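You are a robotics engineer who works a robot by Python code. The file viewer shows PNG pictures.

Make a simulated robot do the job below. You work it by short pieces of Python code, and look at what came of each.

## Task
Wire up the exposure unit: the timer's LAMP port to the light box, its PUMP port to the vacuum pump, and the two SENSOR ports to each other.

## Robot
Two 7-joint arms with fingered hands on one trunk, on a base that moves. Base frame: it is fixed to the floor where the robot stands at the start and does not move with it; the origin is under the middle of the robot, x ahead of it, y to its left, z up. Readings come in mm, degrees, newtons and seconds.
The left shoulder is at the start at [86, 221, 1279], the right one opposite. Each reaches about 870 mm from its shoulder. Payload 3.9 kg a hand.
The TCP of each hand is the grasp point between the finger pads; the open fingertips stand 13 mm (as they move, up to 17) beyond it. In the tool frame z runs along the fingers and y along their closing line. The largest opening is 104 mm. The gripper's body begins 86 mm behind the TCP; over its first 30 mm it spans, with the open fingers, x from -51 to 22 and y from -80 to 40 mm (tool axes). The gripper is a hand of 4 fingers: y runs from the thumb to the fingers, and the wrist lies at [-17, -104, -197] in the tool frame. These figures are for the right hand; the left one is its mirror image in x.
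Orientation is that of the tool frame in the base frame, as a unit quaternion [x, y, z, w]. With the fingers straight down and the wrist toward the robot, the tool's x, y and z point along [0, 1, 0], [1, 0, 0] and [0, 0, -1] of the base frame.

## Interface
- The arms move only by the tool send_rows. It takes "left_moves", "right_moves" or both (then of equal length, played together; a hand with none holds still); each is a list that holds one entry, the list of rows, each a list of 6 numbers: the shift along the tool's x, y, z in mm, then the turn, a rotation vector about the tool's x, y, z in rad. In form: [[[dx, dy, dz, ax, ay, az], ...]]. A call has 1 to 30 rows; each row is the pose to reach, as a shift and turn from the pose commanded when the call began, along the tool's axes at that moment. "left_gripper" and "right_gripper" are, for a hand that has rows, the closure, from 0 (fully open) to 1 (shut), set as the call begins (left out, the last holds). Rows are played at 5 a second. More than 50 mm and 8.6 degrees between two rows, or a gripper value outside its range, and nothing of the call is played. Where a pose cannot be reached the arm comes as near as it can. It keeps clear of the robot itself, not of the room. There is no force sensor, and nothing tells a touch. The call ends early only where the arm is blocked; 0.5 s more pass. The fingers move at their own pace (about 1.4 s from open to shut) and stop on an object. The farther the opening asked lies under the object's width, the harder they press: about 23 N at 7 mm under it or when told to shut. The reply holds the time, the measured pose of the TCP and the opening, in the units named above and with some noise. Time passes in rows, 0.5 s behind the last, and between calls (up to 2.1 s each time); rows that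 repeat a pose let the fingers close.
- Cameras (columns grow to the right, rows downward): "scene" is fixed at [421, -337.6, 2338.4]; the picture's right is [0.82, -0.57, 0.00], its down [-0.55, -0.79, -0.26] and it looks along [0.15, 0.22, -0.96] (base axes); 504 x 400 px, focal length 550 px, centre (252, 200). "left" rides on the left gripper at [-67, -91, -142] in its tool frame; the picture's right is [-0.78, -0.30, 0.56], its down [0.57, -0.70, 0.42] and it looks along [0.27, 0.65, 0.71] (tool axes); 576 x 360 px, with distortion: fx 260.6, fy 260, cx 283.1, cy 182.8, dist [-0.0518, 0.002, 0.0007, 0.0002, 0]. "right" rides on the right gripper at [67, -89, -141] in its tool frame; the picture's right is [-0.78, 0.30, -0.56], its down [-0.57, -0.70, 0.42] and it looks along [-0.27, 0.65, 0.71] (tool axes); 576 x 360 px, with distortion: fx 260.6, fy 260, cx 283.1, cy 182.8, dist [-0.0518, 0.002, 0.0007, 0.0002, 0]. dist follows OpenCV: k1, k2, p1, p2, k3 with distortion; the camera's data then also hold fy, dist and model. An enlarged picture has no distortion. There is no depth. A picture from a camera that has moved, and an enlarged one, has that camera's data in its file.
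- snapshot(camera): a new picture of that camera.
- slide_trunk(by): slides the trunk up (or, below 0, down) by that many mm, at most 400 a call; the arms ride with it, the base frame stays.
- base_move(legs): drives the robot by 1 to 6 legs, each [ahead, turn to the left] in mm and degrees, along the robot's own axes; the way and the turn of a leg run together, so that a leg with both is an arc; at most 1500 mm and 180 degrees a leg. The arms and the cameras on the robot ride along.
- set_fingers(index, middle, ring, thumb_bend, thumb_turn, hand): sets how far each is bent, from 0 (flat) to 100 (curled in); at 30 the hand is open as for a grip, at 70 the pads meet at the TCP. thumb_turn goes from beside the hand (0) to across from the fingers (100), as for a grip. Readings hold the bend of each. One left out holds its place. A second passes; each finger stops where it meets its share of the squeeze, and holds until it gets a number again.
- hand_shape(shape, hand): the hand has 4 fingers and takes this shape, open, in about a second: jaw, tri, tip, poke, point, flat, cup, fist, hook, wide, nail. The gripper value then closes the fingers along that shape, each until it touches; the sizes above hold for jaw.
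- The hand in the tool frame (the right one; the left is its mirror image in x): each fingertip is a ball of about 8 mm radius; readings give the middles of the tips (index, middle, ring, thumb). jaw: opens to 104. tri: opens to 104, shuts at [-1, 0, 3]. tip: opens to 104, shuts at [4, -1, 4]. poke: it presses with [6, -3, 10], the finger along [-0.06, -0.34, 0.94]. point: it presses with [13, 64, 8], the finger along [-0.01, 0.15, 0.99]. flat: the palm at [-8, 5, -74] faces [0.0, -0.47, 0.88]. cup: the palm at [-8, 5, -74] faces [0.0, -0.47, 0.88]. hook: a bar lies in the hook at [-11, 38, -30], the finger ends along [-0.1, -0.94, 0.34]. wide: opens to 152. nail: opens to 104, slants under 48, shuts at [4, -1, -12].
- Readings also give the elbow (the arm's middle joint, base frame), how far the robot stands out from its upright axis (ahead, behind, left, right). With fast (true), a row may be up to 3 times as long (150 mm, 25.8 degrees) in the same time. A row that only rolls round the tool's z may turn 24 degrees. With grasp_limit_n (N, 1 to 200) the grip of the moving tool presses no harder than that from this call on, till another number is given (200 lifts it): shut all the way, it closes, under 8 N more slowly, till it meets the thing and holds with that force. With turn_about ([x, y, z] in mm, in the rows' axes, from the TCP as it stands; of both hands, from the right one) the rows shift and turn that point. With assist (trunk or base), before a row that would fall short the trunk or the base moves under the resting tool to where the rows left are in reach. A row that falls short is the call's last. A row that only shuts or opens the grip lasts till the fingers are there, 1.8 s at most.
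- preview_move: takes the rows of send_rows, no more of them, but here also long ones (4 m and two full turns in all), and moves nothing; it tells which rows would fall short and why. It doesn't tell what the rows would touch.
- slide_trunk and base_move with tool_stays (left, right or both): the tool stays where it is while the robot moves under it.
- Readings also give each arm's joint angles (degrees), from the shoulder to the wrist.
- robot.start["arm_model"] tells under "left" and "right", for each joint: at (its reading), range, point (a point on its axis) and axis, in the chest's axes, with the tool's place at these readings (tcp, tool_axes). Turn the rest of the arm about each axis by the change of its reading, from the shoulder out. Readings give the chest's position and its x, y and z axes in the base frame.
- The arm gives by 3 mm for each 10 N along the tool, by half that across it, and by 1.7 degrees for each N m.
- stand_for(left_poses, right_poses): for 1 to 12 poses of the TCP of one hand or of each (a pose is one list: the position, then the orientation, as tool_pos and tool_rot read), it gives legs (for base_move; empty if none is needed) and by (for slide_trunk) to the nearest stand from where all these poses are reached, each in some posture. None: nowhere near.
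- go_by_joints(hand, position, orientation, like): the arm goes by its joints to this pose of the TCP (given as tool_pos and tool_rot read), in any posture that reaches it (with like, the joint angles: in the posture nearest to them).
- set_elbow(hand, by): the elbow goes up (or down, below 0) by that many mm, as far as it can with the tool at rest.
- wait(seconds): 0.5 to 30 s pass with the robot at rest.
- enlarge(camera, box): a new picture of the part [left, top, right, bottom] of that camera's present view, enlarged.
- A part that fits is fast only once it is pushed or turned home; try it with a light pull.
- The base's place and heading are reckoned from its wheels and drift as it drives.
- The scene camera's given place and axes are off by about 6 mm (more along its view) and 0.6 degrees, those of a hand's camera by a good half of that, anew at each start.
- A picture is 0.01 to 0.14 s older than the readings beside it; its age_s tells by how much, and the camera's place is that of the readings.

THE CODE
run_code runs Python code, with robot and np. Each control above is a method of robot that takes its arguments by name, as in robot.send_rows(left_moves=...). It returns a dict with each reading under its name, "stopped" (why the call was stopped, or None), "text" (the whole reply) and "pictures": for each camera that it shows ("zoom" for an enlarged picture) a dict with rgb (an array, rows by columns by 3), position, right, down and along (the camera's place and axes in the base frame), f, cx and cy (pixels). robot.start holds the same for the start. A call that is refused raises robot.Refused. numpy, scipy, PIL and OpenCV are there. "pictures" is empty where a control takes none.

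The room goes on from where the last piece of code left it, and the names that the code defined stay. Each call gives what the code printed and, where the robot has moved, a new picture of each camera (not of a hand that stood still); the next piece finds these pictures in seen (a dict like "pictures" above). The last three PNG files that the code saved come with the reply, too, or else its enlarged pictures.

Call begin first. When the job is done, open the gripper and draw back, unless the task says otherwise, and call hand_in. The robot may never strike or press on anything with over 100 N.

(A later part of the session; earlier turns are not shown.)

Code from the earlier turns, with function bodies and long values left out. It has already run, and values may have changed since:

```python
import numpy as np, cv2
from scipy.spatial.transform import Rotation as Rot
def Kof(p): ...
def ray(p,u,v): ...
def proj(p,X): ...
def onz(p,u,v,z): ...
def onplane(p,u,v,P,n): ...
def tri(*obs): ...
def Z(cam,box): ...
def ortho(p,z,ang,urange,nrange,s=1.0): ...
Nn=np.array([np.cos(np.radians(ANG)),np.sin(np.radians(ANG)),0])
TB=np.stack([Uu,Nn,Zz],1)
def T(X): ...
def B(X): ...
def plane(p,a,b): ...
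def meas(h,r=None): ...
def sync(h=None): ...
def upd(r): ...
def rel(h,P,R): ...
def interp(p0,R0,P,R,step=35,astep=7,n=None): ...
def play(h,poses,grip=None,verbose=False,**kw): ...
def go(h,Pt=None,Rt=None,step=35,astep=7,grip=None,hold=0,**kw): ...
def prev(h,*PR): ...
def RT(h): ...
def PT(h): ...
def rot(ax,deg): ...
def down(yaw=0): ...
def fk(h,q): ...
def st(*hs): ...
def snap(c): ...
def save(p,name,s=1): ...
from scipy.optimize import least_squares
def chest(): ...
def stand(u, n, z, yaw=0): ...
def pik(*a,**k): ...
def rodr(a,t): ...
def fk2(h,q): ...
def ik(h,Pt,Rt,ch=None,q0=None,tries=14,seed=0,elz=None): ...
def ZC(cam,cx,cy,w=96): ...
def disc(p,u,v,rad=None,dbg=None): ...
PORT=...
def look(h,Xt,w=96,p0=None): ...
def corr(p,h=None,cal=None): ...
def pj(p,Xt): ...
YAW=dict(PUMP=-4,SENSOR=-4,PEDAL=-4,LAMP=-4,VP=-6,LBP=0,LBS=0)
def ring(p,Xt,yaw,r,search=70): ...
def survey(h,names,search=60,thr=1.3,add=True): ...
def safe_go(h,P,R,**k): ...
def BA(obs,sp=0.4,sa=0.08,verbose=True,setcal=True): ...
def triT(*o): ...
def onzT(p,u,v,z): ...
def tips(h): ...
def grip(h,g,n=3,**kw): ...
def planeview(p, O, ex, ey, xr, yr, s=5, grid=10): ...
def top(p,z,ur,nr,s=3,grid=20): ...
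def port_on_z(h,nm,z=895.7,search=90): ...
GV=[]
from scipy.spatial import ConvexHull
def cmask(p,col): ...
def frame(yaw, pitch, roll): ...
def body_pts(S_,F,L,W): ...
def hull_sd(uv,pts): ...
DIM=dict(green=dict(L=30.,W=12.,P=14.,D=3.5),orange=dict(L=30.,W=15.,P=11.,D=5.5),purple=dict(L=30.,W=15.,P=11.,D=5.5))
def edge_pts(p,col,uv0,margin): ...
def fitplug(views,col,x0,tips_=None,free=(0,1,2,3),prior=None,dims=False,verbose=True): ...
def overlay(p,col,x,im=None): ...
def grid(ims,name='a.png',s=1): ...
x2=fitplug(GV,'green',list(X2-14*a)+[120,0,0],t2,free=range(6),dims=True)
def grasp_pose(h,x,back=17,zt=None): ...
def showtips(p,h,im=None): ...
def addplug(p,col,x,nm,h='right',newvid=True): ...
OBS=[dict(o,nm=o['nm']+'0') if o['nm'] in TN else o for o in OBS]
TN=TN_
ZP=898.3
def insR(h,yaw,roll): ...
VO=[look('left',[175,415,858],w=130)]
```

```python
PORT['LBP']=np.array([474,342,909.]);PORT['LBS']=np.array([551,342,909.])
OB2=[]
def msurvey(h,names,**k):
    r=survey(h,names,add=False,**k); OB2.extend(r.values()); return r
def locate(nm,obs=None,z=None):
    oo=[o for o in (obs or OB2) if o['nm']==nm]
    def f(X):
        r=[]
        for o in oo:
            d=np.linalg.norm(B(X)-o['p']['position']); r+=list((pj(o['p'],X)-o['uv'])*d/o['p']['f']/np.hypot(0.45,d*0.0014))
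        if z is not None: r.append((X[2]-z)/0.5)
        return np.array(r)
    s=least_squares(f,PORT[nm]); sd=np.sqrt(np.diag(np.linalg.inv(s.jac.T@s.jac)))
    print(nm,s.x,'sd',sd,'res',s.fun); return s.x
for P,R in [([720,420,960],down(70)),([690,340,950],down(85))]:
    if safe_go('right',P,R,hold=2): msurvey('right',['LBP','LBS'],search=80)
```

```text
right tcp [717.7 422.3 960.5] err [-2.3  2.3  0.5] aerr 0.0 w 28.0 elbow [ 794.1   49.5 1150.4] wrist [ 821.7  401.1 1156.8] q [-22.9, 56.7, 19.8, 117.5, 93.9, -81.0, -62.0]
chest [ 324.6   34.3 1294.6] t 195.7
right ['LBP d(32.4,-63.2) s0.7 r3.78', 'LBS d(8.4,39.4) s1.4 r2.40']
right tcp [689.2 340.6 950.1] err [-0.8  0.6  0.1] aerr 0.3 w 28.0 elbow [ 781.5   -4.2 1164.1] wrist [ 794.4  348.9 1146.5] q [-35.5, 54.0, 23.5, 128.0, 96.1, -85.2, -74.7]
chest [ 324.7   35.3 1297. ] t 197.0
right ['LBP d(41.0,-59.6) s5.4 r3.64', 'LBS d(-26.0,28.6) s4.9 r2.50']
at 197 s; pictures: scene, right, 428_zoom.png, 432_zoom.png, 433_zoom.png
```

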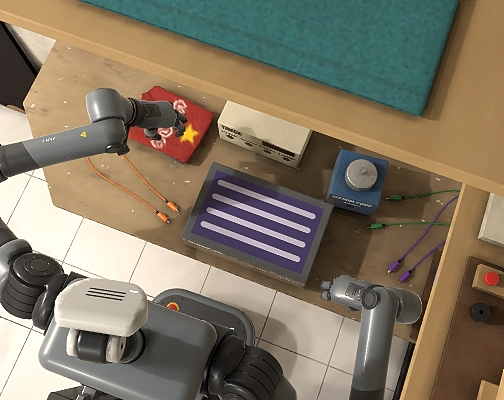

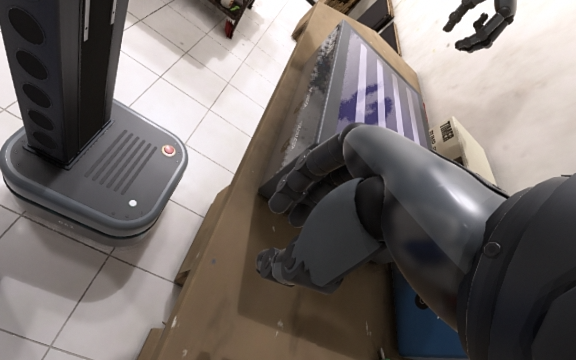

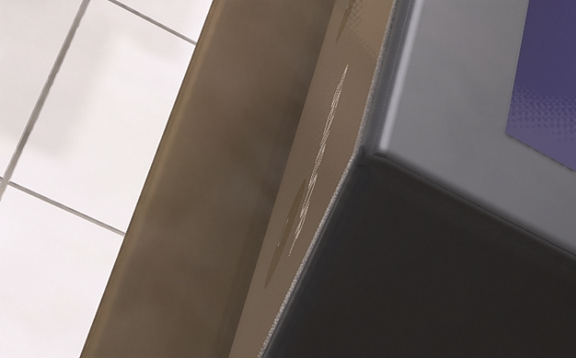

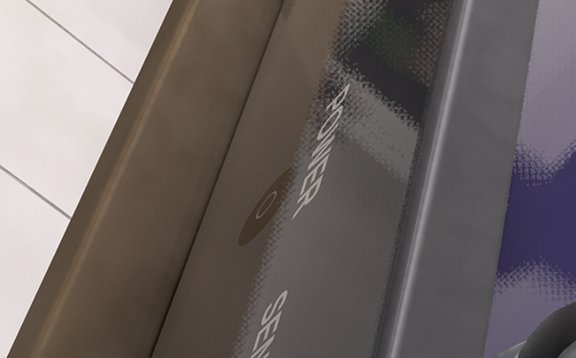

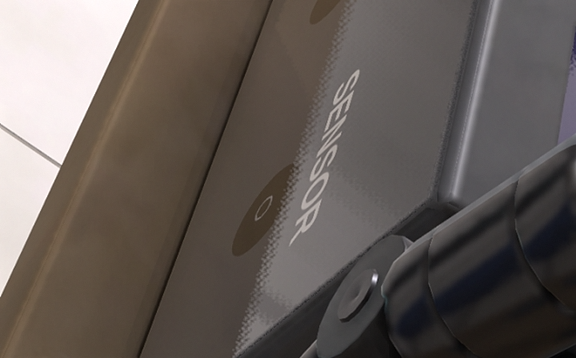

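```python
OB2.clear()
z=look('right',PORT['LBP']); print(T(onplane(corr(z),265,205,B([0,342,0]),Nn)))
z=look('right',PORT['LBS']); print(T(onplane(corr(z),263,208,B([0,342,0]),Nn)))
PORT['LBP'][2]=PORT['LBS'][2]=901
msurvey('right',['LBP','LBS'],search=25)
for P,R in [([620,285,930],down(80)@rot([1,0,0],-15)),([560,270,910],down(85)@rot([1,0,0],-40))]:
    if safe_go('right',P,R,hold=2): msurvey('right',['LBP','LBS'],search=35,thr=3)
for n in ('LBP','LBS'): locate(n)
```

```text
[472.8 342.  899.8]
[552.9 342.  900.8]
right ['LBP d(-1.4,-0.4) s4.0 r3.50', 'LBS d(-3.0,6.4) s4.7 r2.60']
right tcp [620.9 286.2 930.9] err [0.9 1.2 0.9] aerr 0.3 w 28.0 elbow [ 730.4  -68.9 1146.3] wrist [ 772.7  276.7 1094.1] q [-46.4, 41.0, 23.4, 133.8, 101.0, -80.7, -80.8]
chest [ 324.7   35.4 1297.1] t 198.1
right ['LBP d(-7.8,31.8) s0.2 r3.78', 'LBS d(30.0,-34.4) s0.3 r2.40']
right tcp [559.  270.6 910.7] err [-1.   0.6  0.7] aerr 0.2 w 28.0 elbow [ 704.2  -55.1 1111.1] wrist [765.5 270.1 994.1] q [-40.4, 33.4, 15.8, 119.5, 116.8, -89.6, -95.9]
chest [ 323.6   34.7 1297.7] t 199.6
right ['LBP d(5.2,13.4) s0.1 r3.50', 'LBS d(21.2,26.6) s0.6 r2.70']
code62:14: RuntimeWarning: invalid value encountered in sqrt
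  s=least_squares(f,PORT[nm]); sd=np.sqrt(np.diag(np.linalg.inv(s.jac.T@s.jac)))
LBP [474.  341.7 900.9] sd [nan nan nan] res [0. 0.]
Traceback (most recent call last):
  File "code63", line 9, in <module>
    for n in ('LBP','LBS'): locate(n)
                            ~~~~~~^^^
  File "code62", line 14, in locate
    s=least_squares(f,PORT[nm]); sd=np.sqrt(np.diag(np.linalg.inv(s.jac.T@s.jac)))
                                                    ~~~~~~~~~~~~~^^^^^^^^^^^^^^^
numpy.linalg.LinAlgError: Singular matrix
at 200 s; pictures: scene, right, 446_zoom.png, 450_zoom.png, 451_zoom.png
```

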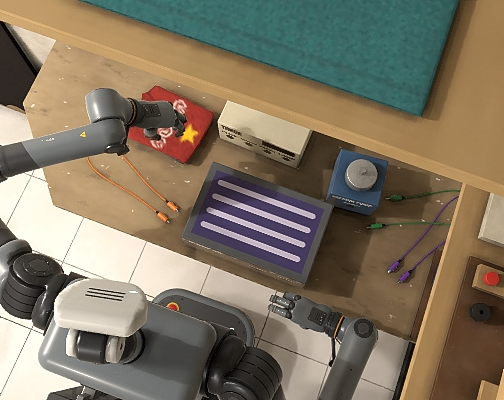

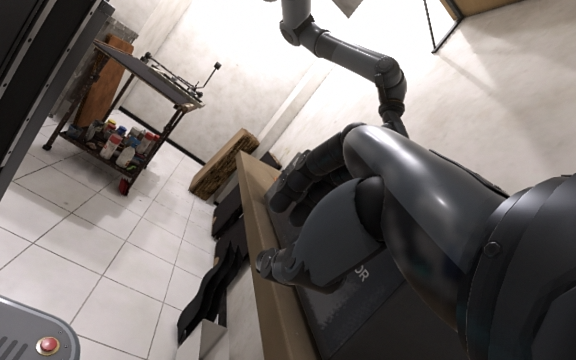

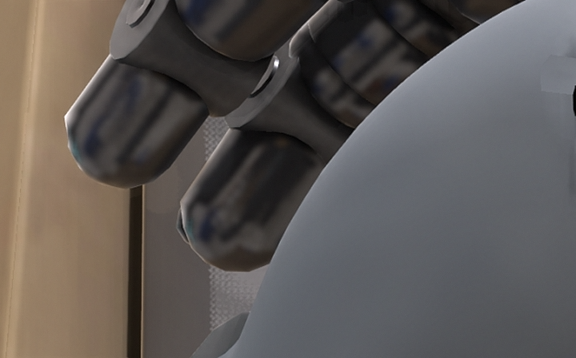

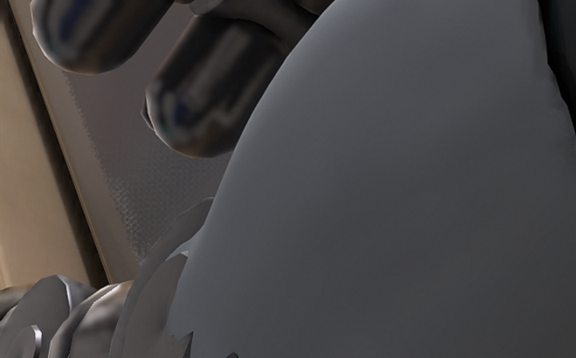

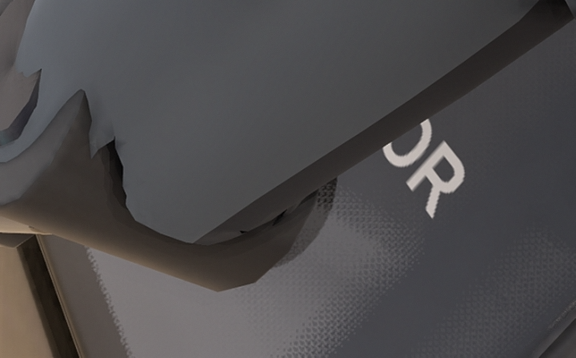

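```python
def campix(h,P,R,Xt):
    sg=1 if h=='right' else -1
    cp=np.array([67*sg,-90,-141.5]); ax=np.array([[-0.78,0.3*sg,-0.56*sg],[-0.57*sg,-.7,.42],[-0.27*sg,.65,.71]])
    v=R.T@(np.array(Xt)-np.array(P))-cp; c=ax@v
    return np.round([283+260*c[0]/c[2],183+260*c[1]/c[2]]),np.round(np.array(P)+R@cp)
for P,R in [([700,335,930],down(72)),([690,320,900],down(65)@rot([1,0,0],-15)),([660,300,900],down(60)@rot([1,0,0],-10))]:
    print(campix('right',P,R,PORT['LBP']),campix('right',P,R,PORT['LBS'])[0], prev('right',(P,R)).split('\n')[0])
safe_go('right',[660,290,915],down(75)@rot([1,0,0],-25))
safe_go('right',[700,335,930],down(72),hold=2); msurvey('right',['LBP','LBS'],search=35,thr=3)
```

```text
(array([283.,  69.]), array([ 765.,  243., 1072.])) [279. 112.] every row is in reach
(array([263.,  84.]), array([ 774.,  207., 1013.])) [274. 122.] every row is in reach
(array([277.,  87.]), array([ 725.,  185., 1024.])) [292. 136.] every row is in reach
right tcp [659.8 292.2 913.5] err [-0.2  2.2 -1.5] aerr 0.4 w 28.1 elbow [ 725.6  -58.2 1136.2] wrist [ 835.4  263.6 1048.3] q [-42.9, 38.9, 26.3, 118.8, 112.3, -85.0, -90.3]
chest [ 323.9   34.9 1298. ] t 200.7
right tcp [701.9 335.4 930. ] err [1.9 0.4 0. ] aerr 0.3 w 28.1 elbow [ 769.5  -28.3 1166.2] wrist [ 804.6  318.5 1127.7] q [-40.8, 50.7, 24.3, 128.2, 92.0, -76.9, -69.1]
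chest [ 323.8   34.6 1298. ] t 202.1
right ['LBP d(-7.2,2.2) s4.4 r3.50', 'LBS d(-7.6,10.2) s5.1 r2.50']
at 202 s; pictures: scene, right, 461_zoom.png, 462_zoom.png
```

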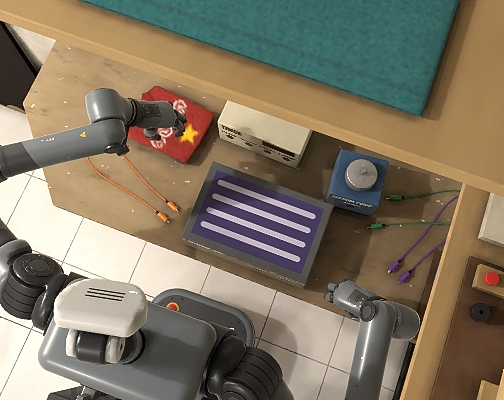

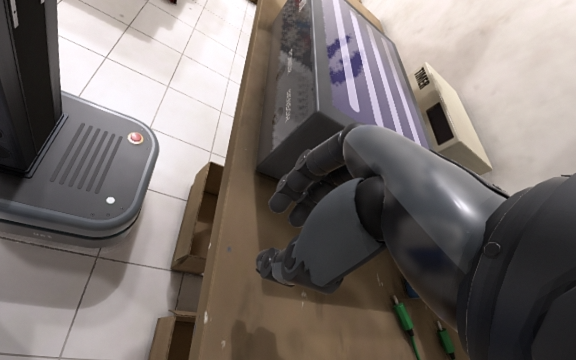

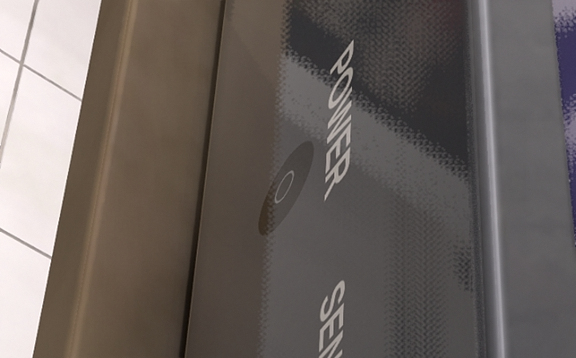

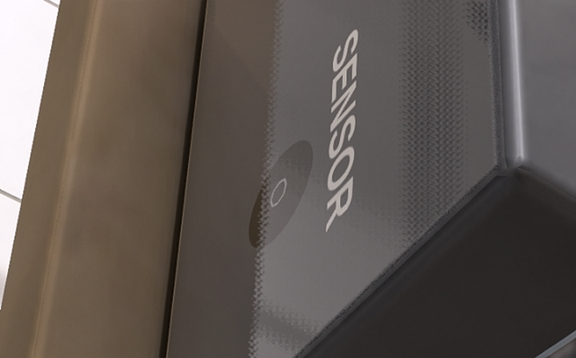

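```python
def gbj(h,Pt,Rt,like):
    q=Rot.from_matrix(TB@Rt).as_quat()
    r=upd(robot.go_by_joints(hand=h,position=list(map(float,B(Pt))),orientation=list(map(float,q)),like=list(map(float,like))))
    sync(h); st(h); return r
safe_go('left',[110,540,1090],down(-30))
r=gbj('left',[100,520,1080],down(0),[40,90,-40,125,-110,58,-128]); print(r['text'][-400:])
```

```text
left tcp [ 107.4  538.  1090.8] err [-2.6 -2.   0.8] aerr 0.3 w 31.5 elbow [-180.5  181.3 1308.7] wrist [  39.6  456.3 1288.9] q [34.3, 89.2, -39.4, 134.9, 68.3, -50.5, 31.2]
chest [ 323.7   34.9 1298. ] t 203.3
left tcp [ 101.3  520.3 1080.6] err [0. 0. 0.] aerr 0.0 w 31.6 elbow [-176.4  197.  1325.1] wrist [  83.4  413.4 1275.9] q [44.6, 89.7, -42.4, 125.1, -115.6, 62.8, -126.2]
chest [ 324.7   32.6 1291.8] t 208.2
2], [-29.8, -6.6, -54.2], [0.3, -22.7, 2.9]]
right_joint angles: [-41.3, 51.2, 25.1, 128.7, 92.8, -76.9, -68.7]
right_elbow: [408.8, -653.5, 1162.6]
trunk travel left (down, up): [-750.0, 190.0]
robot x, y, heading: [210.5, -250.7, 36.0]
stands out: [554.0, 235.0, 567.0, 536.0]
chest position: [210.4, -249.5, 1291.8]
chest axes: [[0.8103, 0.586, -0.0001], [-0.586, 0.8103, 0.0], [0.0001, 0.0, 1.0]]
at 208 s; pictures: scene, left
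```

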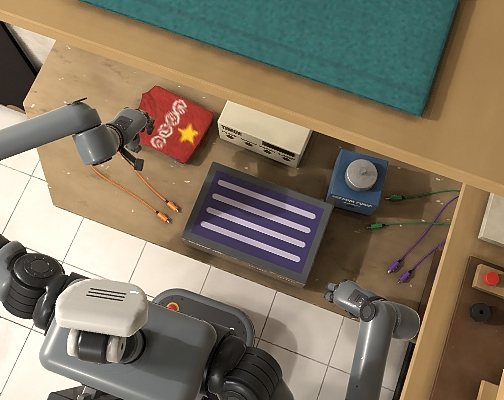

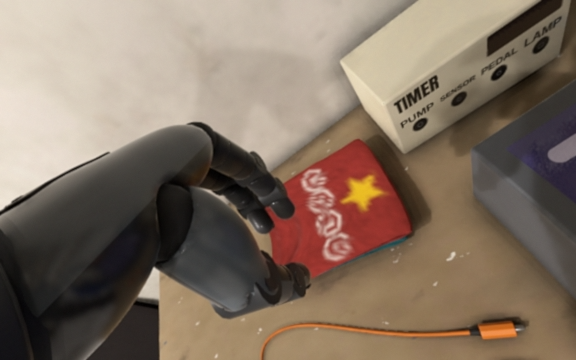

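```python
VO.append(look('left',[175,415,858],w=130))
for P,R in [([110,440,935],down(35)),([125,435,920],down(-10))]:
    if safe_go('left',P,R,hold=2): VO.append(look('left',[180,415,858],w=160))
grid(VO)
print(onzT(VO[-1],288,180,858))
```

```text
left tcp [110.8 438.8 935.6] err [ 0.8 -1.2  0.6] aerr 0.2 w 31.6 elbow [-154.5  222.4 1219.6] wrist [ 156.3  341.9 1131.7] q [33.8, 71.0, -55.0, 132.8, -151.0, 90.9, -78.3]
chest [ 324.8   32.7 1291.8] t 210.0
left tcp [124.1 434.7 920.1] err [-0.9 -0.3  0.1] aerr 0.1 w 31.6 elbow [-181.4  189.2 1279. ] wrist [  88.2  332.1 1116.4] q [34.7, 86.0, -61.7, 132.9, -147.0, 48.6, -113.6]
chest [ 324.9   32.7 1291.8] t 212.1
[180.1 413.1 858. ]
at 212 s; pictures: scene, left, a.png
```

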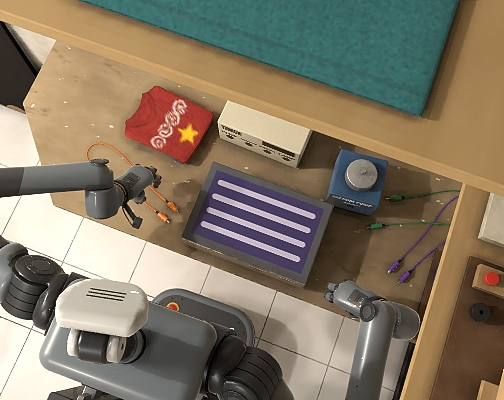

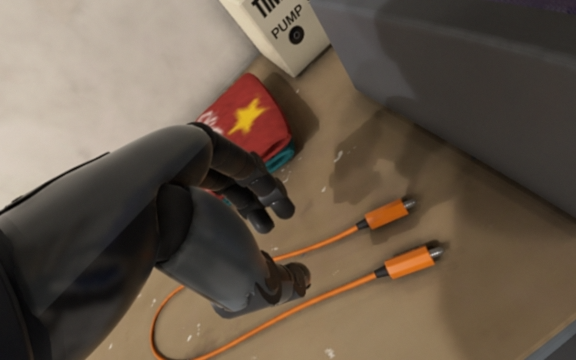

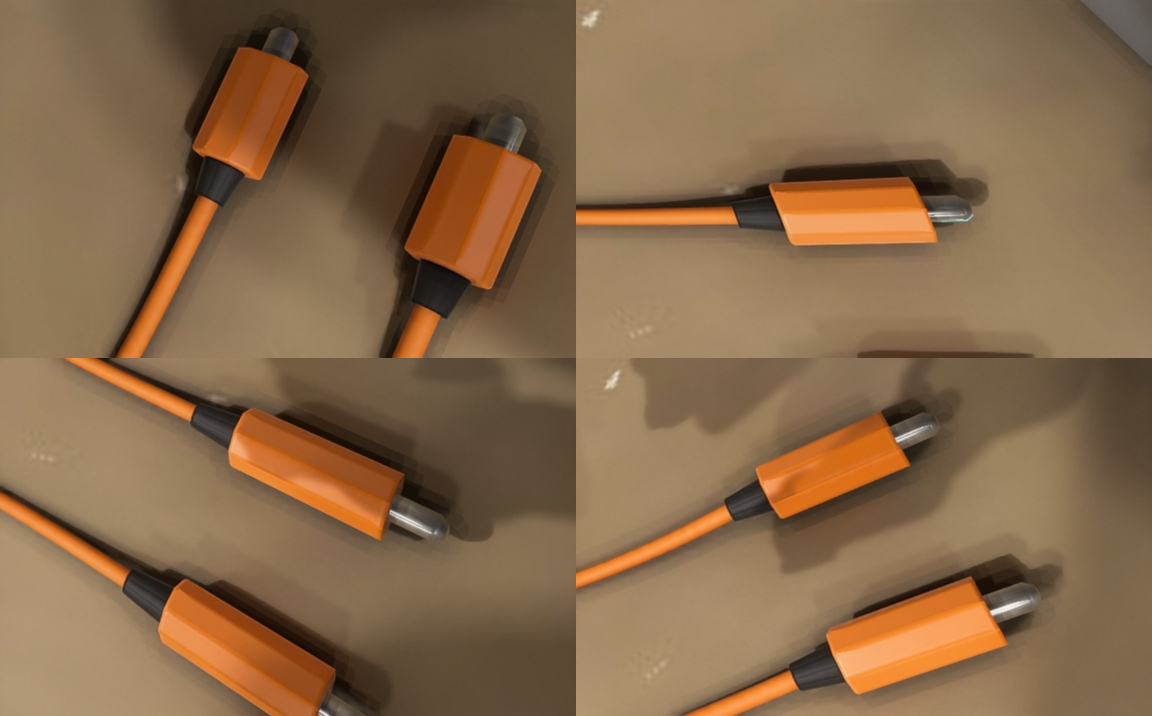

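```python
tA=[(286,29),(972-576,211),(448,532-358),(938-576,422-358)]
XA,e=triT(*[(p,*t) for p,t in zip(VO,tA)]); print(XA,e)
SA=onzT(VO[3],896-576,438-358,858); SB=onzT(VO[3],990-576,610-358,858); print(SA,SB)
oA=fitplug(VO,'orange',np.r_[SA,-103,0,0],tA,free=(0,1,2,3),dims=True)
for p,t in zip(VO,tA): fitplug([p],'orange',np.r_[oA[:2],858,oA[3],0,0],[t],free=(0,1,3),dims=True)
oB=fitplug([VO[0],VO[3]],'orange',np.r_[SB,-103,0,0],free=(0,1,3))
grid([overlay(p,'orange',oB,overlay(p,'orange',oA)) for p in VO])
```

```text
[209.1 421.8 856.3] [1.  0.3 1.3 0.7]
[200.4 425.2 858. ] [187.4 387.2 858. ]
orange S [200.6 424.6 855.9] ypr [-108.2    0.     0. ] dims [30.5 15.8  9.3] tip [209.4 421.7 855.9] [172, 344, 226, 196]
orange S [199.6 425.7 858. ] ypr [-108.5    0.     0. ] dims [29.5 14.2  9.2] tip [208.3 422.8 858. ] [172]
orange S [200.4 424.9 858. ] ypr [-110.9    0.     0. ] dims [30.3 14.4  9.2] tip [209.1 421.6 858. ] [344]
orange S [200.7 423.4 858. ] ypr [-108.4    0.     0. ] dims [29.4 13.7  9.4] tip [209.5 420.4 858. ] [226]
orange S [200.3 424.9 858. ] ypr [-109.5    0.     0. ] dims [30.4 12.5  9.1] tip [208.9 421.9 858. ] [196]
orange S [187.6 388.4 858. ] ypr [-108.9    0.     0. ] dims [30. 15. 11.] tip [198.  384.8 858. ] [208, 354]
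at 212 s; pictures: a.png
```

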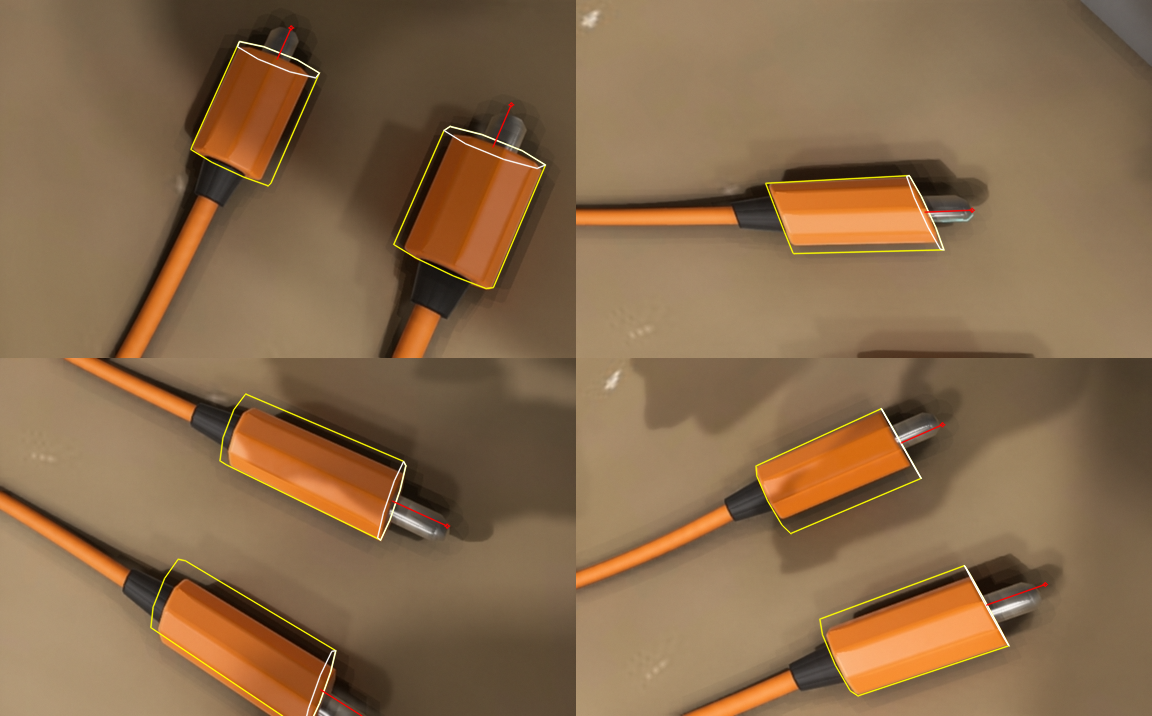

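```python
def cmask(p,col):
    im=cv2.GaussianBlur(p['rgb'],(0,0),0.7).astype(np.float32); R_,G_,B_=im[...,0],im[...,1],im[...,2]
    if col=='orange': m=(R_-G_>0.27*R_)&(R_-G_>22)&(R_-B_>0.45*R_)
    elif col=='green': m=(G_-R_>0.17*G_)&(G_-R_>9)&(G_>B_)
    else: m=(B_-G_>0.25*B_)&(B_-G_>16)&(R_>G_+5)
    m=cv2.morphologyEx(m.astype(np.uint8),cv2.MORPH_CLOSE,np.ones((3,3))); return cv2.morphologyEx(m,cv2.MORPH_OPEN,np.ones((3,3)))
for p,t in zip(VO,tA): fitplug([p],'orange',np.r_[oA[:2],858,oA[3],0,0],[t],free=(0,1,3),dims=True)
for i in (0,2,4,5,7): fitplug([GV[i]],'green',np.r_[x2[:2],858,x2[3],0,0],[None],free=(0,1,3,6,7))
grid([(p['rgb']*(0.4+0.6*cmask(p,'orange')[...,None])).astype(np.uint8) for p in VO])
```

```text
orange S [199.7 425.7 858. ] ypr [-108.5    0.     0. ] dims [30.  14.4  9.1] tip [208.3 422.8 858. ] [176]
orange S [200.5 424.8 858. ] ypr [-110.2    0.     0. ] dims [30.4 14.8  9.1] tip [209.1 421.7 858. ] [207]
orange S [200.7 423.3 858. ] ypr [-108.2    0.     0. ] dims [29.5 14.2  9.3] tip [209.5 420.4 858. ] [219]
orange S [200.4 424.9 858. ] ypr [-109.7    0.     0. ] dims [30.5 12.9  9. ] tip [208.9 421.9 858. ] [182]
green S [723.  571.5 858. ] ypr [119.   0.   0.] dims [29.  13.1 13.8] tip [710.9 564.8 858. ] [243]
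green S [722.1 571.4 858. ] ypr [118.9   0.    0. ] dims [29.4 12.2 13.8] tip [710.1 564.8 858. ] [195]
green S [722.8 571.6 858. ] ypr [119.2   0.    0. ] dims [29.2 13.4 13.8] tip [710.7 564.8 858. ] [195]
green S [721.2 570.8 858. ] ypr [118.8   0.    0. ] dims [30.  13.  13.8] tip [709.1 564.2 858. ] [177]
green S [721.4 572.  858. ] ypr [119.1   0.    0. ] dims [29.9 13.3 13.8] tip [709.4 565.3 858. ] [169]
at 212 s; pictures: a.png
```

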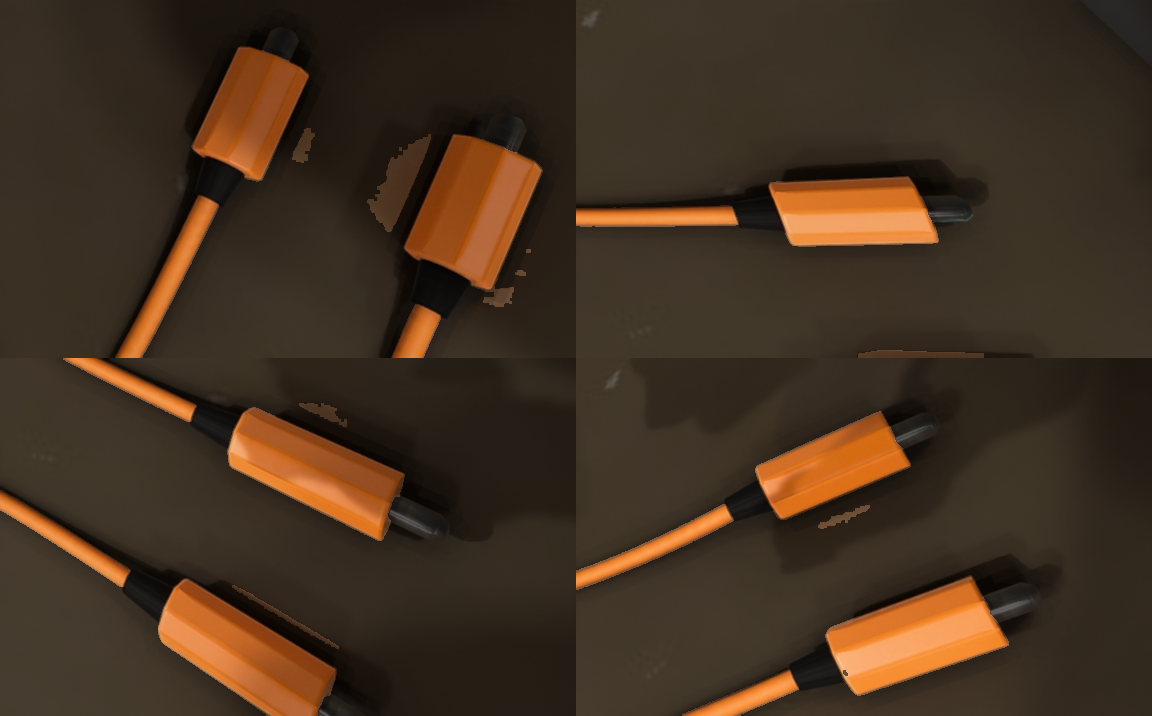

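```python
def body_pts(S_,F,L,W,H=None,k=0.414):
    H=H or W; a,b=W/2,H/2
    yz=np.array([[a,b*k],[a*k,b],[-a*k,b],[-a,b*k],[-a,-b*k],[-a*k,-b],[a*k,-b],[a,-b*k]])
    ring_=yz[:,:1]*F[:,1]+yz[:,1:]*F[:,2]
    return np.vstack([S_+ring_,S_+ring_-L*F[:,0]])
for c in DIM: DIM[c].update(H=12.,k=0.414)
DIM['orange'].update(L=30,W=14.3,P=9.2); DIM['purple'].update(L=30,W=14.3,P=9.2)
def fitplug(views,col,x0,tips_=None,free=(0,1,2,3),prior=None,dims=False,verbose=True,so=0.5):
    d=DIM[col]; x=np.array(list(x0[:6])+[d['L'],d['W'],d['P'],d['H'],d['k']],float); free=list(free)+([6,7,9,10]+([8] if tips_ else []) if dims else [])
    pcs=[corr(p) for p in views]; nv=len(views); off=np.zeros(2*nv); nf=len(free)
    bp=lambda xx: body_pts(xx[:3],frame(*xx[3:6]),xx[6],xx[7],xx[9],xx[10])@TB.T
    ppm=[pc['f']/((B(x[:3])-pc['position'])@pc['along']) for pc in pcs]
    for rep in range(2):
        E=[edge_pts(p,col,proj(pc,bp(x)),0) for p,pc in zip(views,pcs)]
        def f(y,scale):
            xx=x.copy(); xx[free]=y[:nf]; o=y[nf:].reshape(-1,2); F=frame(*xx[3:6]); out=[o.ravel()/(so if nv>1 else 0.001)]; X=bp(xx)
            for i,(pc,e) in enumerate(zip(pcs,E)):
                if len(e):
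                    s=hull_sd(proj(pc,X)+o[i]*ppm[i],e)-0.3
                    out.append(0.3*np.where(s>0,s/np.sqrt(1+(s/(2*scale))**2)**.75,s/np.sqrt(1+(s/scale)**2)))
                if tips_ and tips_[i] is not None: out.append(1.0*(proj(pc,B(xx[:3]+xx[8]*F[:,0]))+o[i]*ppm[i]-np.array(tips_[i])))
            if prior: out.append(np.array([(xx[k]-v)/s_ for k,(v,s_) in prior.items()]))
            return np.concatenate(out)
        for scale in ((12,4,1.5) if rep==0 else (3,1.2)):
            y=least_squares(f,np.r_[x[free],off],args=(scale,),max_nfev=40).x; x[free]=y[:nf]; off=y[nf:]
    if verbose: print(col,'S',x[:3],'ypr',x[3:6],'dims',np.round(x[6:],2).tolist() if dims else '','tip',x[:3]+x[8]*frame(*x[3:6])[:,0],[len(e) for e in E],'off',off if nv>1 else '')
    return x
def overlay(p,col,x,im=None):
    im=p['rgb'].copy() if im is None else im; F=frame(*x[3:6]); d=DIM[col]
    L,W,P,H,k=(x[6:11] if len(x)>10 else (d['L'],d['W'],d['P'],d['H'],d['k']))
    pc=corr(p); uv=proj(pc,body_pts(x[:3],F,L,W,H,k)@TB.T)
    I=lambda a:(a*8).astype(np.int32)
    cv2.polylines(im,[I(uv[ConvexHull(uv).vertices])],True,(255,255,0),1,cv2.LINE_AA,3)
    cv2.polylines(im,[I(uv[:8])],True,(255,255,255),1,cv2.LINE_AA,3)
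    a=proj(pc,np.array([x[:3],x[:3]+P*F[:,0]])@TB.T); cv2.line(im,tuple(I(a[0])),tuple(I(a[1])),(255,0,0),1,cv2.LINE_AA,3); cv2.circle(im,tuple(I(a[1])),16,(255,0,0),1,cv2.LINE_AA,3)
    return im
oA=fitplug(VO,'orange',np.r_[oA[:2],857,-109,0,0],tA,free=(0,1,2,3),dims=True)
xg=fitplug([GV[i] for i in (0,1,2,4,5,7)],'green',np.r_[x2[:2],857,x2[3],0,0],free=(0,1,2,3),dims=True)
grid([overlay(p,'orange',oA) for p in VO])
```

```text
orange S [200.7 424.9 856.6] ypr [-109.    0.    0.] dims [30.49, 14.28, 9.18, 11.54, 0.12] tip [209.4 421.9 856.6] [176, 207, 219, 182] off [-0.6  0.4  0.  -0.2  0.1  1.7 -0.8 -0.5]
green S [722.2 571.6 856.8] ypr [119.   0.   0.] dims [29.86, 13.12, 13.8, 12.5, 0.38] tip [710.2 564.9 856.8] [243, 161, 195, 195, 177, 169] off [ 0.2  0.2 -0.2  1.   0.1  0.1  0.5  0.1 -1.  -0.6  0.3 -0.9]
at 212 s; pictures: a.png
```

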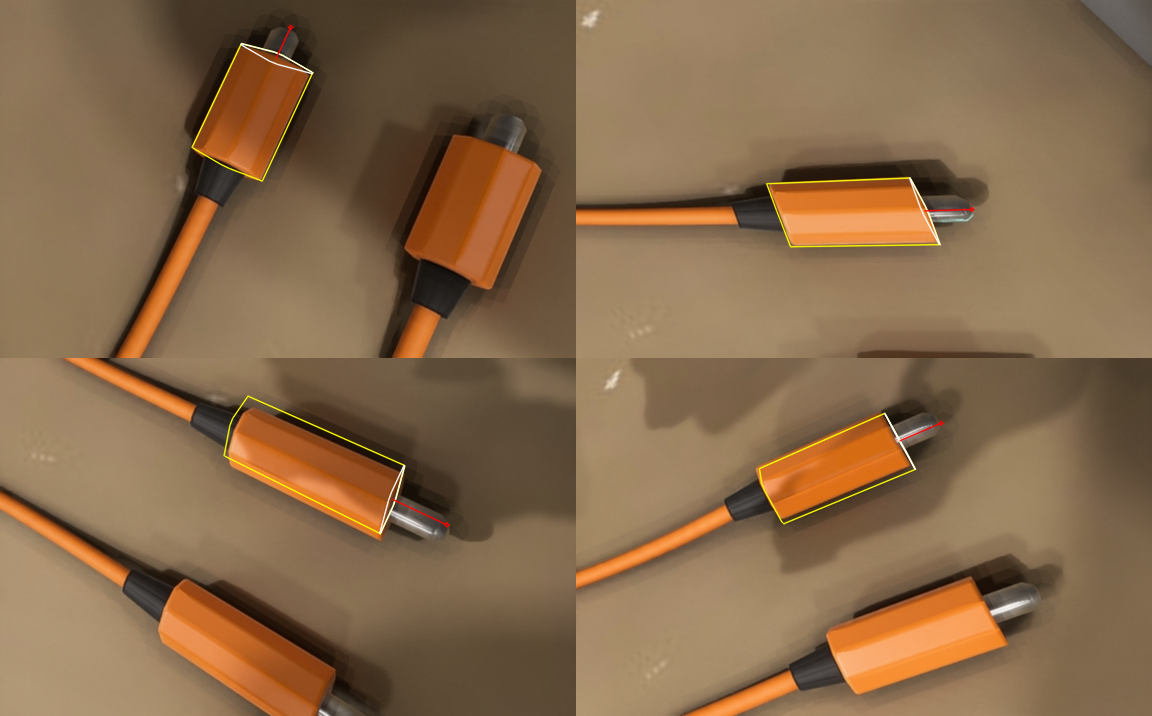

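```python
for c in DIM: DIM[c].update(L=30.,W=13.,H=13.,k=0.414)
oA[2]=857
for p in VO: addplug(p,'orange',oA,'OA',h='left')
TN_=TN; TN=[n+'0' for n in TN_]; keep={n:PORT[n].copy() for n in ('VP',)}; e=BA(OBS); TN=TN_; PORT.update(keep)
oA=fitplug(VO,'orange',np.r_[oA[:3],-109,0,0],free=(0,1,2,3))
P,R=grasp_pose('left',oA,zt=851); print(P)
print(prev('left',(P+[0,0,30],R),(P,R)).split('\n')[0])
grip('left',0.75,n=3)
go('left',P+[0,0,40],R); go('left',P+[0,0,14],R,step=8,hold=1); st('left'); tips('left')
v=look('left',PT('left')+[0,0,-10],w=130); xx=fitplug([v],'orange',np.r_[oA[:4],0,0],free=(0,1,3)); save(showtips(v,'left',overlay(v,'orange',xx)),'a.png',1.5)
```

```text
OA [185.5 429.9 857. ] -108.7
OA [186.2 429.6 857. ] -108.6
OA [186.5 428.3 857. ] -108.5
OA [186.1 430.5 857. ] -110.1
rms px 0.3026295191315835 chi2 106.9204725353995 n 148
left [0.12, 0.19, -0.25] [-0.1 -3.   6.9] sd [0.12, 0.1, 0.09] [0.8 0.8 0.8]
right [0.03, 0.13, -0.03] [ 0.1  1.1 -8.8] sd [0.11, 0.11, 0.09] [0.7 0.7 0.9]
G1 [716.  613.1 857. ] [0.4 0.5 1. ]
G2 [735.1 579.  856.9] [0.3 0.4 1. ]
LAMP0 [437.7 629.5 898.8] [0.3 0.4 1.1]
OA [186.5 429.6 858.8] [0.4 0.4 1.9]
PEDAL0 [380.9 631.1 898.8] [0.3 0.3 1.1]
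PUMP0 [268.  634.1 898.8] [0.3 0.4 1.1]
SENSOR0 [324.9 632.6 898.8] [0.3 0.3 1.1]
VP [586.3 589.3 897.8] [1.  0.6 1.2]
VP0 [587.  588.3 901.1] [2.5 2.3 3.8]
view rms [0.069, 0.055, 0.025] [0.27, 0.35, 0.19]
orange S [200.7 424.5 863.9] ypr [-108.6    0.     0. ] dims  tip [209.4 421.6 863.9] [176, 207, 219, 182] off [-1.   0.6 -0.6 -0.9  0.5  1.2  0.3  0.8]
[184.5 429.9 863.3]
every row is in reach
left tcp [182.2 430.5 876.1] err [-2.4  0.5 -1.2] aerr 0.3 w 26.2 elbow [-156.5  220.2 1218.9] wrist [ 133.4  334.6 1073.9] q [34.4, 72.2, -65.9, 127.4, -153.7, 50.3, -118.8]
chest [ 324.9   32.7 1291.8] t 215.9
tri 26.2 [61.0, 60.0, 95.0, 60.0, 100.0] [[-9.4, 20.2, 4.5], [11.5, 20.1, 3.8], [29.4, -7.7, -53.8], [-0.8, -21.4, 2.4]]
orange S [201.  421.3 863.9] ypr [-108.4    0.     0. ] dims  tip [209.7 418.4 863.9] [278] off
at 216 s; pictures: scene, left, a.png
```

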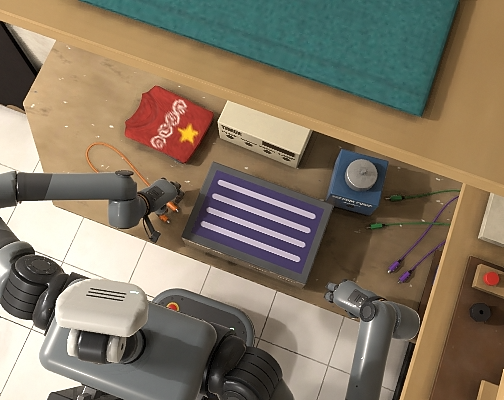

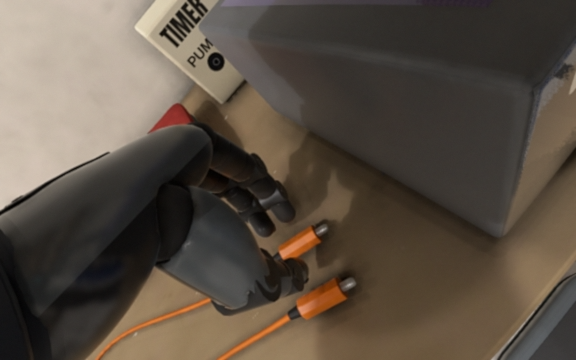

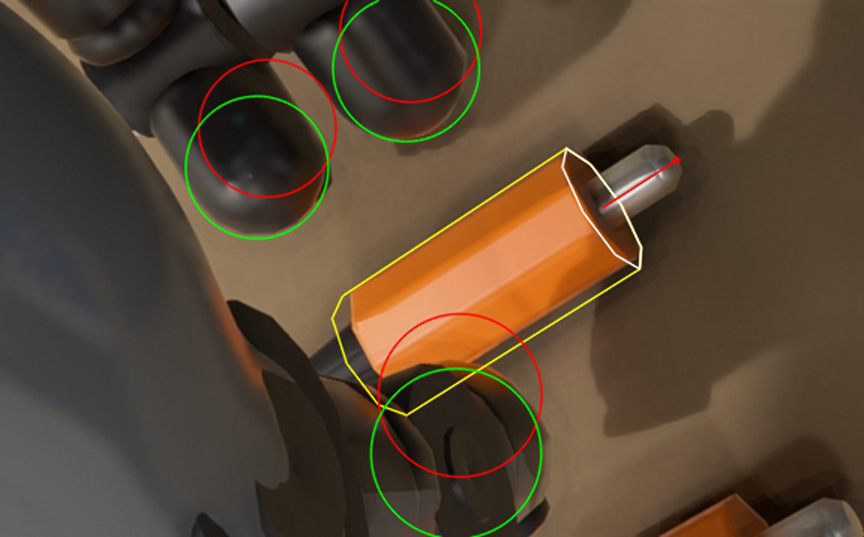

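```python
DIM['orange'].update(W=13.6,H=12.0,k=0.35); DIM['purple'].update(W=13.6,H=12.0,k=0.35)
xx=fitplug([v],'orange',np.r_[oA[:2],857,oA[3],0,0],free=(0,1,3))
oA=fitplug(VO+[v],'orange',np.r_[oA[:2],857,-109,0,0],free=(0,1,3))
P,R=grasp_pose('left',oA,zt=851); print(P)
go('left',P+[1,0,0],R,step=3,hold=1); st('left'); tips('left')
v0=look('left',PT('left'),w=110)
grip('left',1.0,n=6); st('left'); tips('left')
v1=look('left',PT('left'),w=110)
go('left',P+[0,0,30],R,step=6,hold=1); st('left'); tips('left')
v2=look('left',PT('left'),w=110)
grid([v0,v1,v2])
```

```text
orange S [200.5 426.1 857. ] ypr [-107.8    0.     0. ] dims  tip [209.3 423.3 857. ] [263] off 
orange S [200.8 425.  857. ] ypr [-108.6    0.     0. ] dims  tip [209.5 422.1 857. ] [176, 207, 219, 182, 263] off [-0.3  0.2 -0.1 -0.6 -0.   1.1 -0.7 -0.6 -0.6 -0.2]
[184.7 430.4 863.3]
left tcp [183.9 429.5 863.2] err [-1.8 -0.9 -0.1] aerr 0.2 w 26.2 elbow [-152.6  220.7 1209.1] wrist [ 135.4  335.3 1060.1] q [33.5, 70.3, -66.6, 125.5, -155.8, 49.7, -118.5]
chest [ 324.8   32.6 1291.8] t 217.2
tri 26.2 [61.0, 60.0, 95.0, 60.0, 100.0] [[-9.4, 20.2, 4.5], [11.5, 20.1, 3.8], [29.4, -7.7, -53.8], [-0.8, -21.4, 2.4]]
left tcp [185.  429.8 864.2] err [-0.7 -0.7  0.9] aerr 0.2 w 7.5 elbow [-152.6  220.7 1209.1] wrist [ 135.2  334.9 1060.4] q [33.5, 70.4, -66.6, 125.6, -155.8, 49.8, -118.5]
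chest [ 324.8   32.4 1291.8] t 219.3
tri 7.5 [68.0, 68.0, 100.0, 66.0, 100.0] [[-7.8, 10.8, 3.4], [10.9, 10.4, 4.1], [30.3, -6.5, -62.0], [0.0, -11.9, 2.0]]
left tcp [182.4 429.4 893.9] err [-2.3 -1.1  0.6] aerr 0.2 w 7.1 elbow [-161.   221.6 1229.4] wrist [ 133.8  334.1 1089.8] q [35.5, 73.8, -64.9, 129.4, -151.4, 51.3, -119.2]
chest [ 324.8   32.6 1291.8] t 220.9
tri 7.1 [68.0, 68.0, 100.0, 66.0, 100.0] [[-7.8, 10.8, 3.4], [10.9, 10.4, 4.1], [30.3, -5.0, -64.4], [0.0, -11.9, 2.0]]
at 221 s; pictures: scene, left, a.png
```

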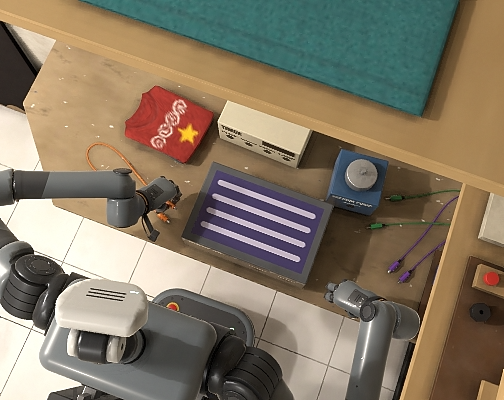

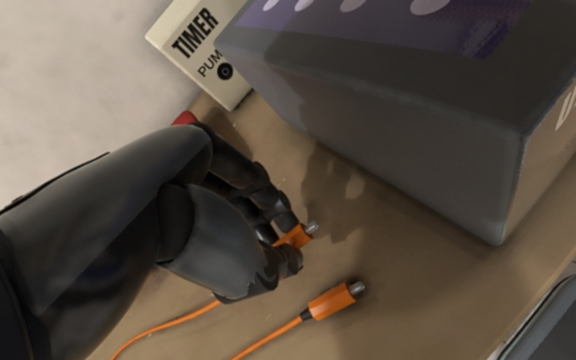

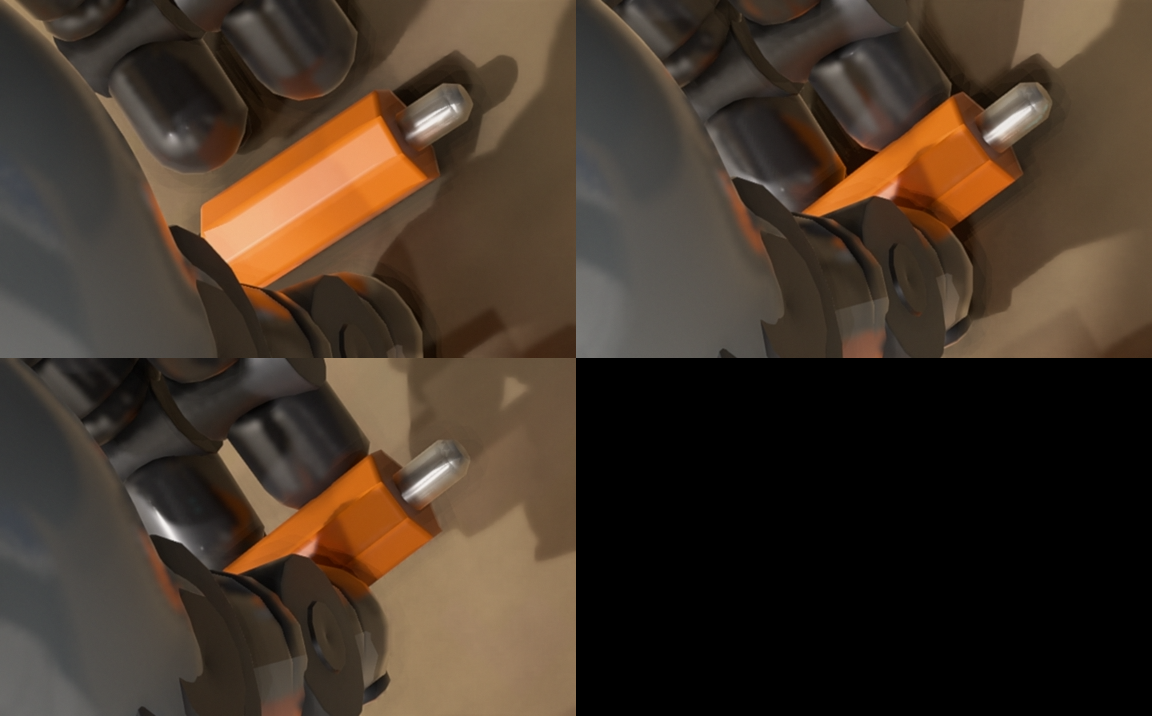

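```python
Xp=PORT['LAMP']
for P,R in [([640,560,1030],down(65)@rot([1,0,0],-20)),([640,620,1050],down(75)@rot([1,0,0],-20)),([620,600,1040],down(70)@rot([1,0,0],-10)),([600,570,1010],down(65)@rot([1,0,0],-10))]:
    print(campix('right',P,R,Xp),campix('right',P,R,Xp+[0,-40,110])[0],prev('right',([720,450,1010],down(70)),(P,R)).split('\n')[0])
RI=insR('left',-2,50)
print(prev('left',([185,450,1030],down(-10)),([300,530,1040],rot('n',-20)@down(40)),([430,600,1030],RI),([438,628,900],RI)).split('\n')[0])
```

```text
(array([248., 186.]), array([ 732.,  443., 1132.])) [270. 128.] every row is in reach
(array([229., 194.]), array([ 751.,  521., 1152.])) [247. 132.] every row is in reach
(array([250., 176.]), array([ 703.,  498., 1164.])) [269. 116.] every row is in reach
(array([270., 175.]), array([ 674.,  461., 1134.])) [296. 113.] every row is in reach
every row is in reach
at 221 s; pictures: scene
```

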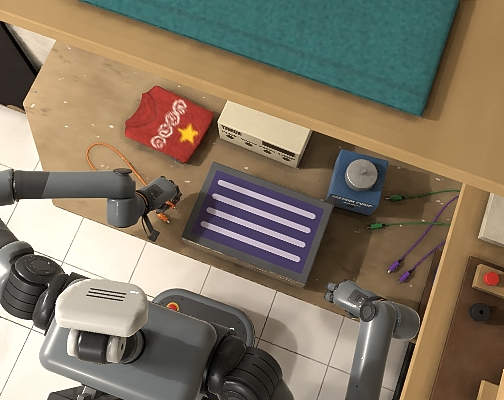

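```python
go('left',[185,450,1020],down(-10),step=25); st('left')
go('left',[290,520,1035],rot('n',-20)@down(40),step=25); st('left')
save(ZC('scene',190,190,230),'a.png',1.5)
```

```text
left tcp [ 184.7  448.9 1018.5] err [-0.3 -1.1 -1.5] aerr 0.4 w 7.1 elbow [-165.2  229.1 1283.8] wrist [ 150.6  347.  1216.3] q [46.9, 80.3, -53.7, 137.2, -131.2, 65.9, -116.1]
chest [ 324.7   32.6 1291.8] t 222.7
left tcp [ 291.6  519.3 1033.2] err [ 1.6 -0.7 -1.8] aerr 0.4 w 7.1 elbow [ -57.4  338.3 1201.6] wrist [ 274.2  427.3 1236.5] q [54.4, 45.3, -51.5, 114.4, -135.1, 97.1, -69.8]
chest [ 324.7   32.6 1291.8] t 224.8
at 225 s; pictures: scene, left, a.png
```

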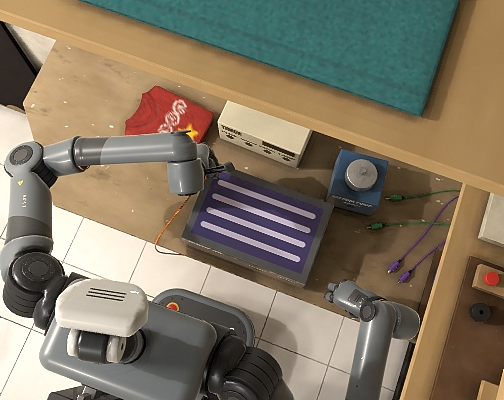

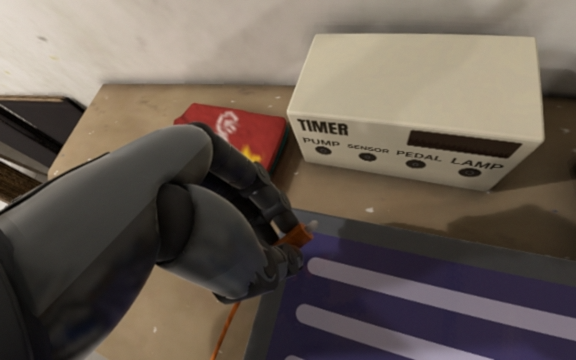

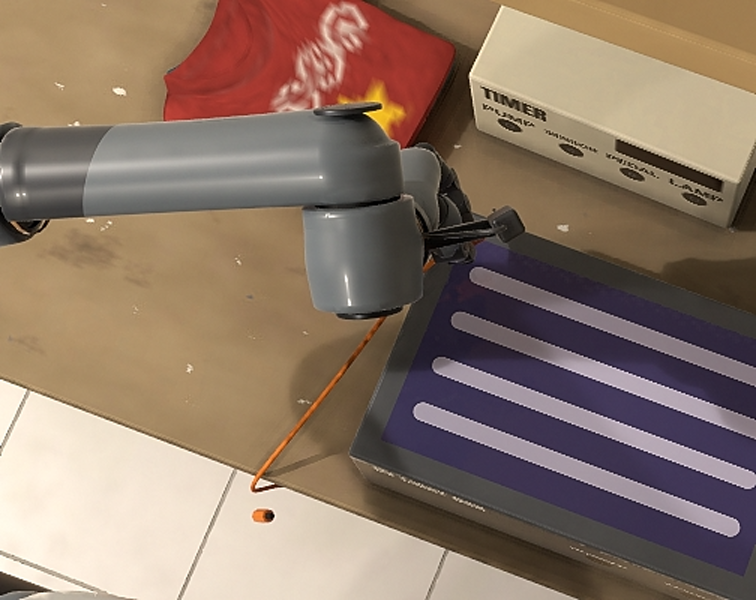

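```python
v=look('right',[180,300,850],w=200); save(v,'a.png',1.5); save(snap('right'),'b.png',1.5)
```

```text
Traceback (most recent call last):
  File "code74", line 2, in <module>
    v=look('right',[180,300,850],w=200); save(v,'a.png',1.5); save(snap('right'),'b.png',1.5)
                                         ~~~~^^^^^^^^^^^^^^^
  File "code7", line 71, in save
    if s!=1: im=cv2.resize(im,None,fx=s,fy=s,interpolation=cv2.INTER_CUBIC)
                ~~~~~~~~~~^^^^^^^^^^^^^^^^^^^^^^^^^^^^^^^^^^^^^^^^^^^^^^^^^
cv2.error: OpenCV(4.12.0) /io/opencv/modules/imgproc/src/resize.cpp:4208: error: (-215:Assertion failed) !ssize.empty() in function 'resize'
at 228 s; pictures: none, as the robot has not moved
```

```python
safe_go('right',[700,370,1000],down(85)@rot([1,0,0],-25))
save(ZC('scene',165,235,90),'a.png',1.5)
```

```text
right tcp [ 700.9  368.7 1001.9] err [ 0.9 -1.3  1.9] aerr 0.2 w 28.1 elbow [ 782.8   32.6 1140. ] wrist [ 878.5  370.1 1135.1] q [-25.3, 52.5, 29.8, 109.1, 122.1, -96.9, -81.4]
chest [ 324.7   32.4 1291.8] t 232.4
at 233 s; pictures: scene, right, a.png
```

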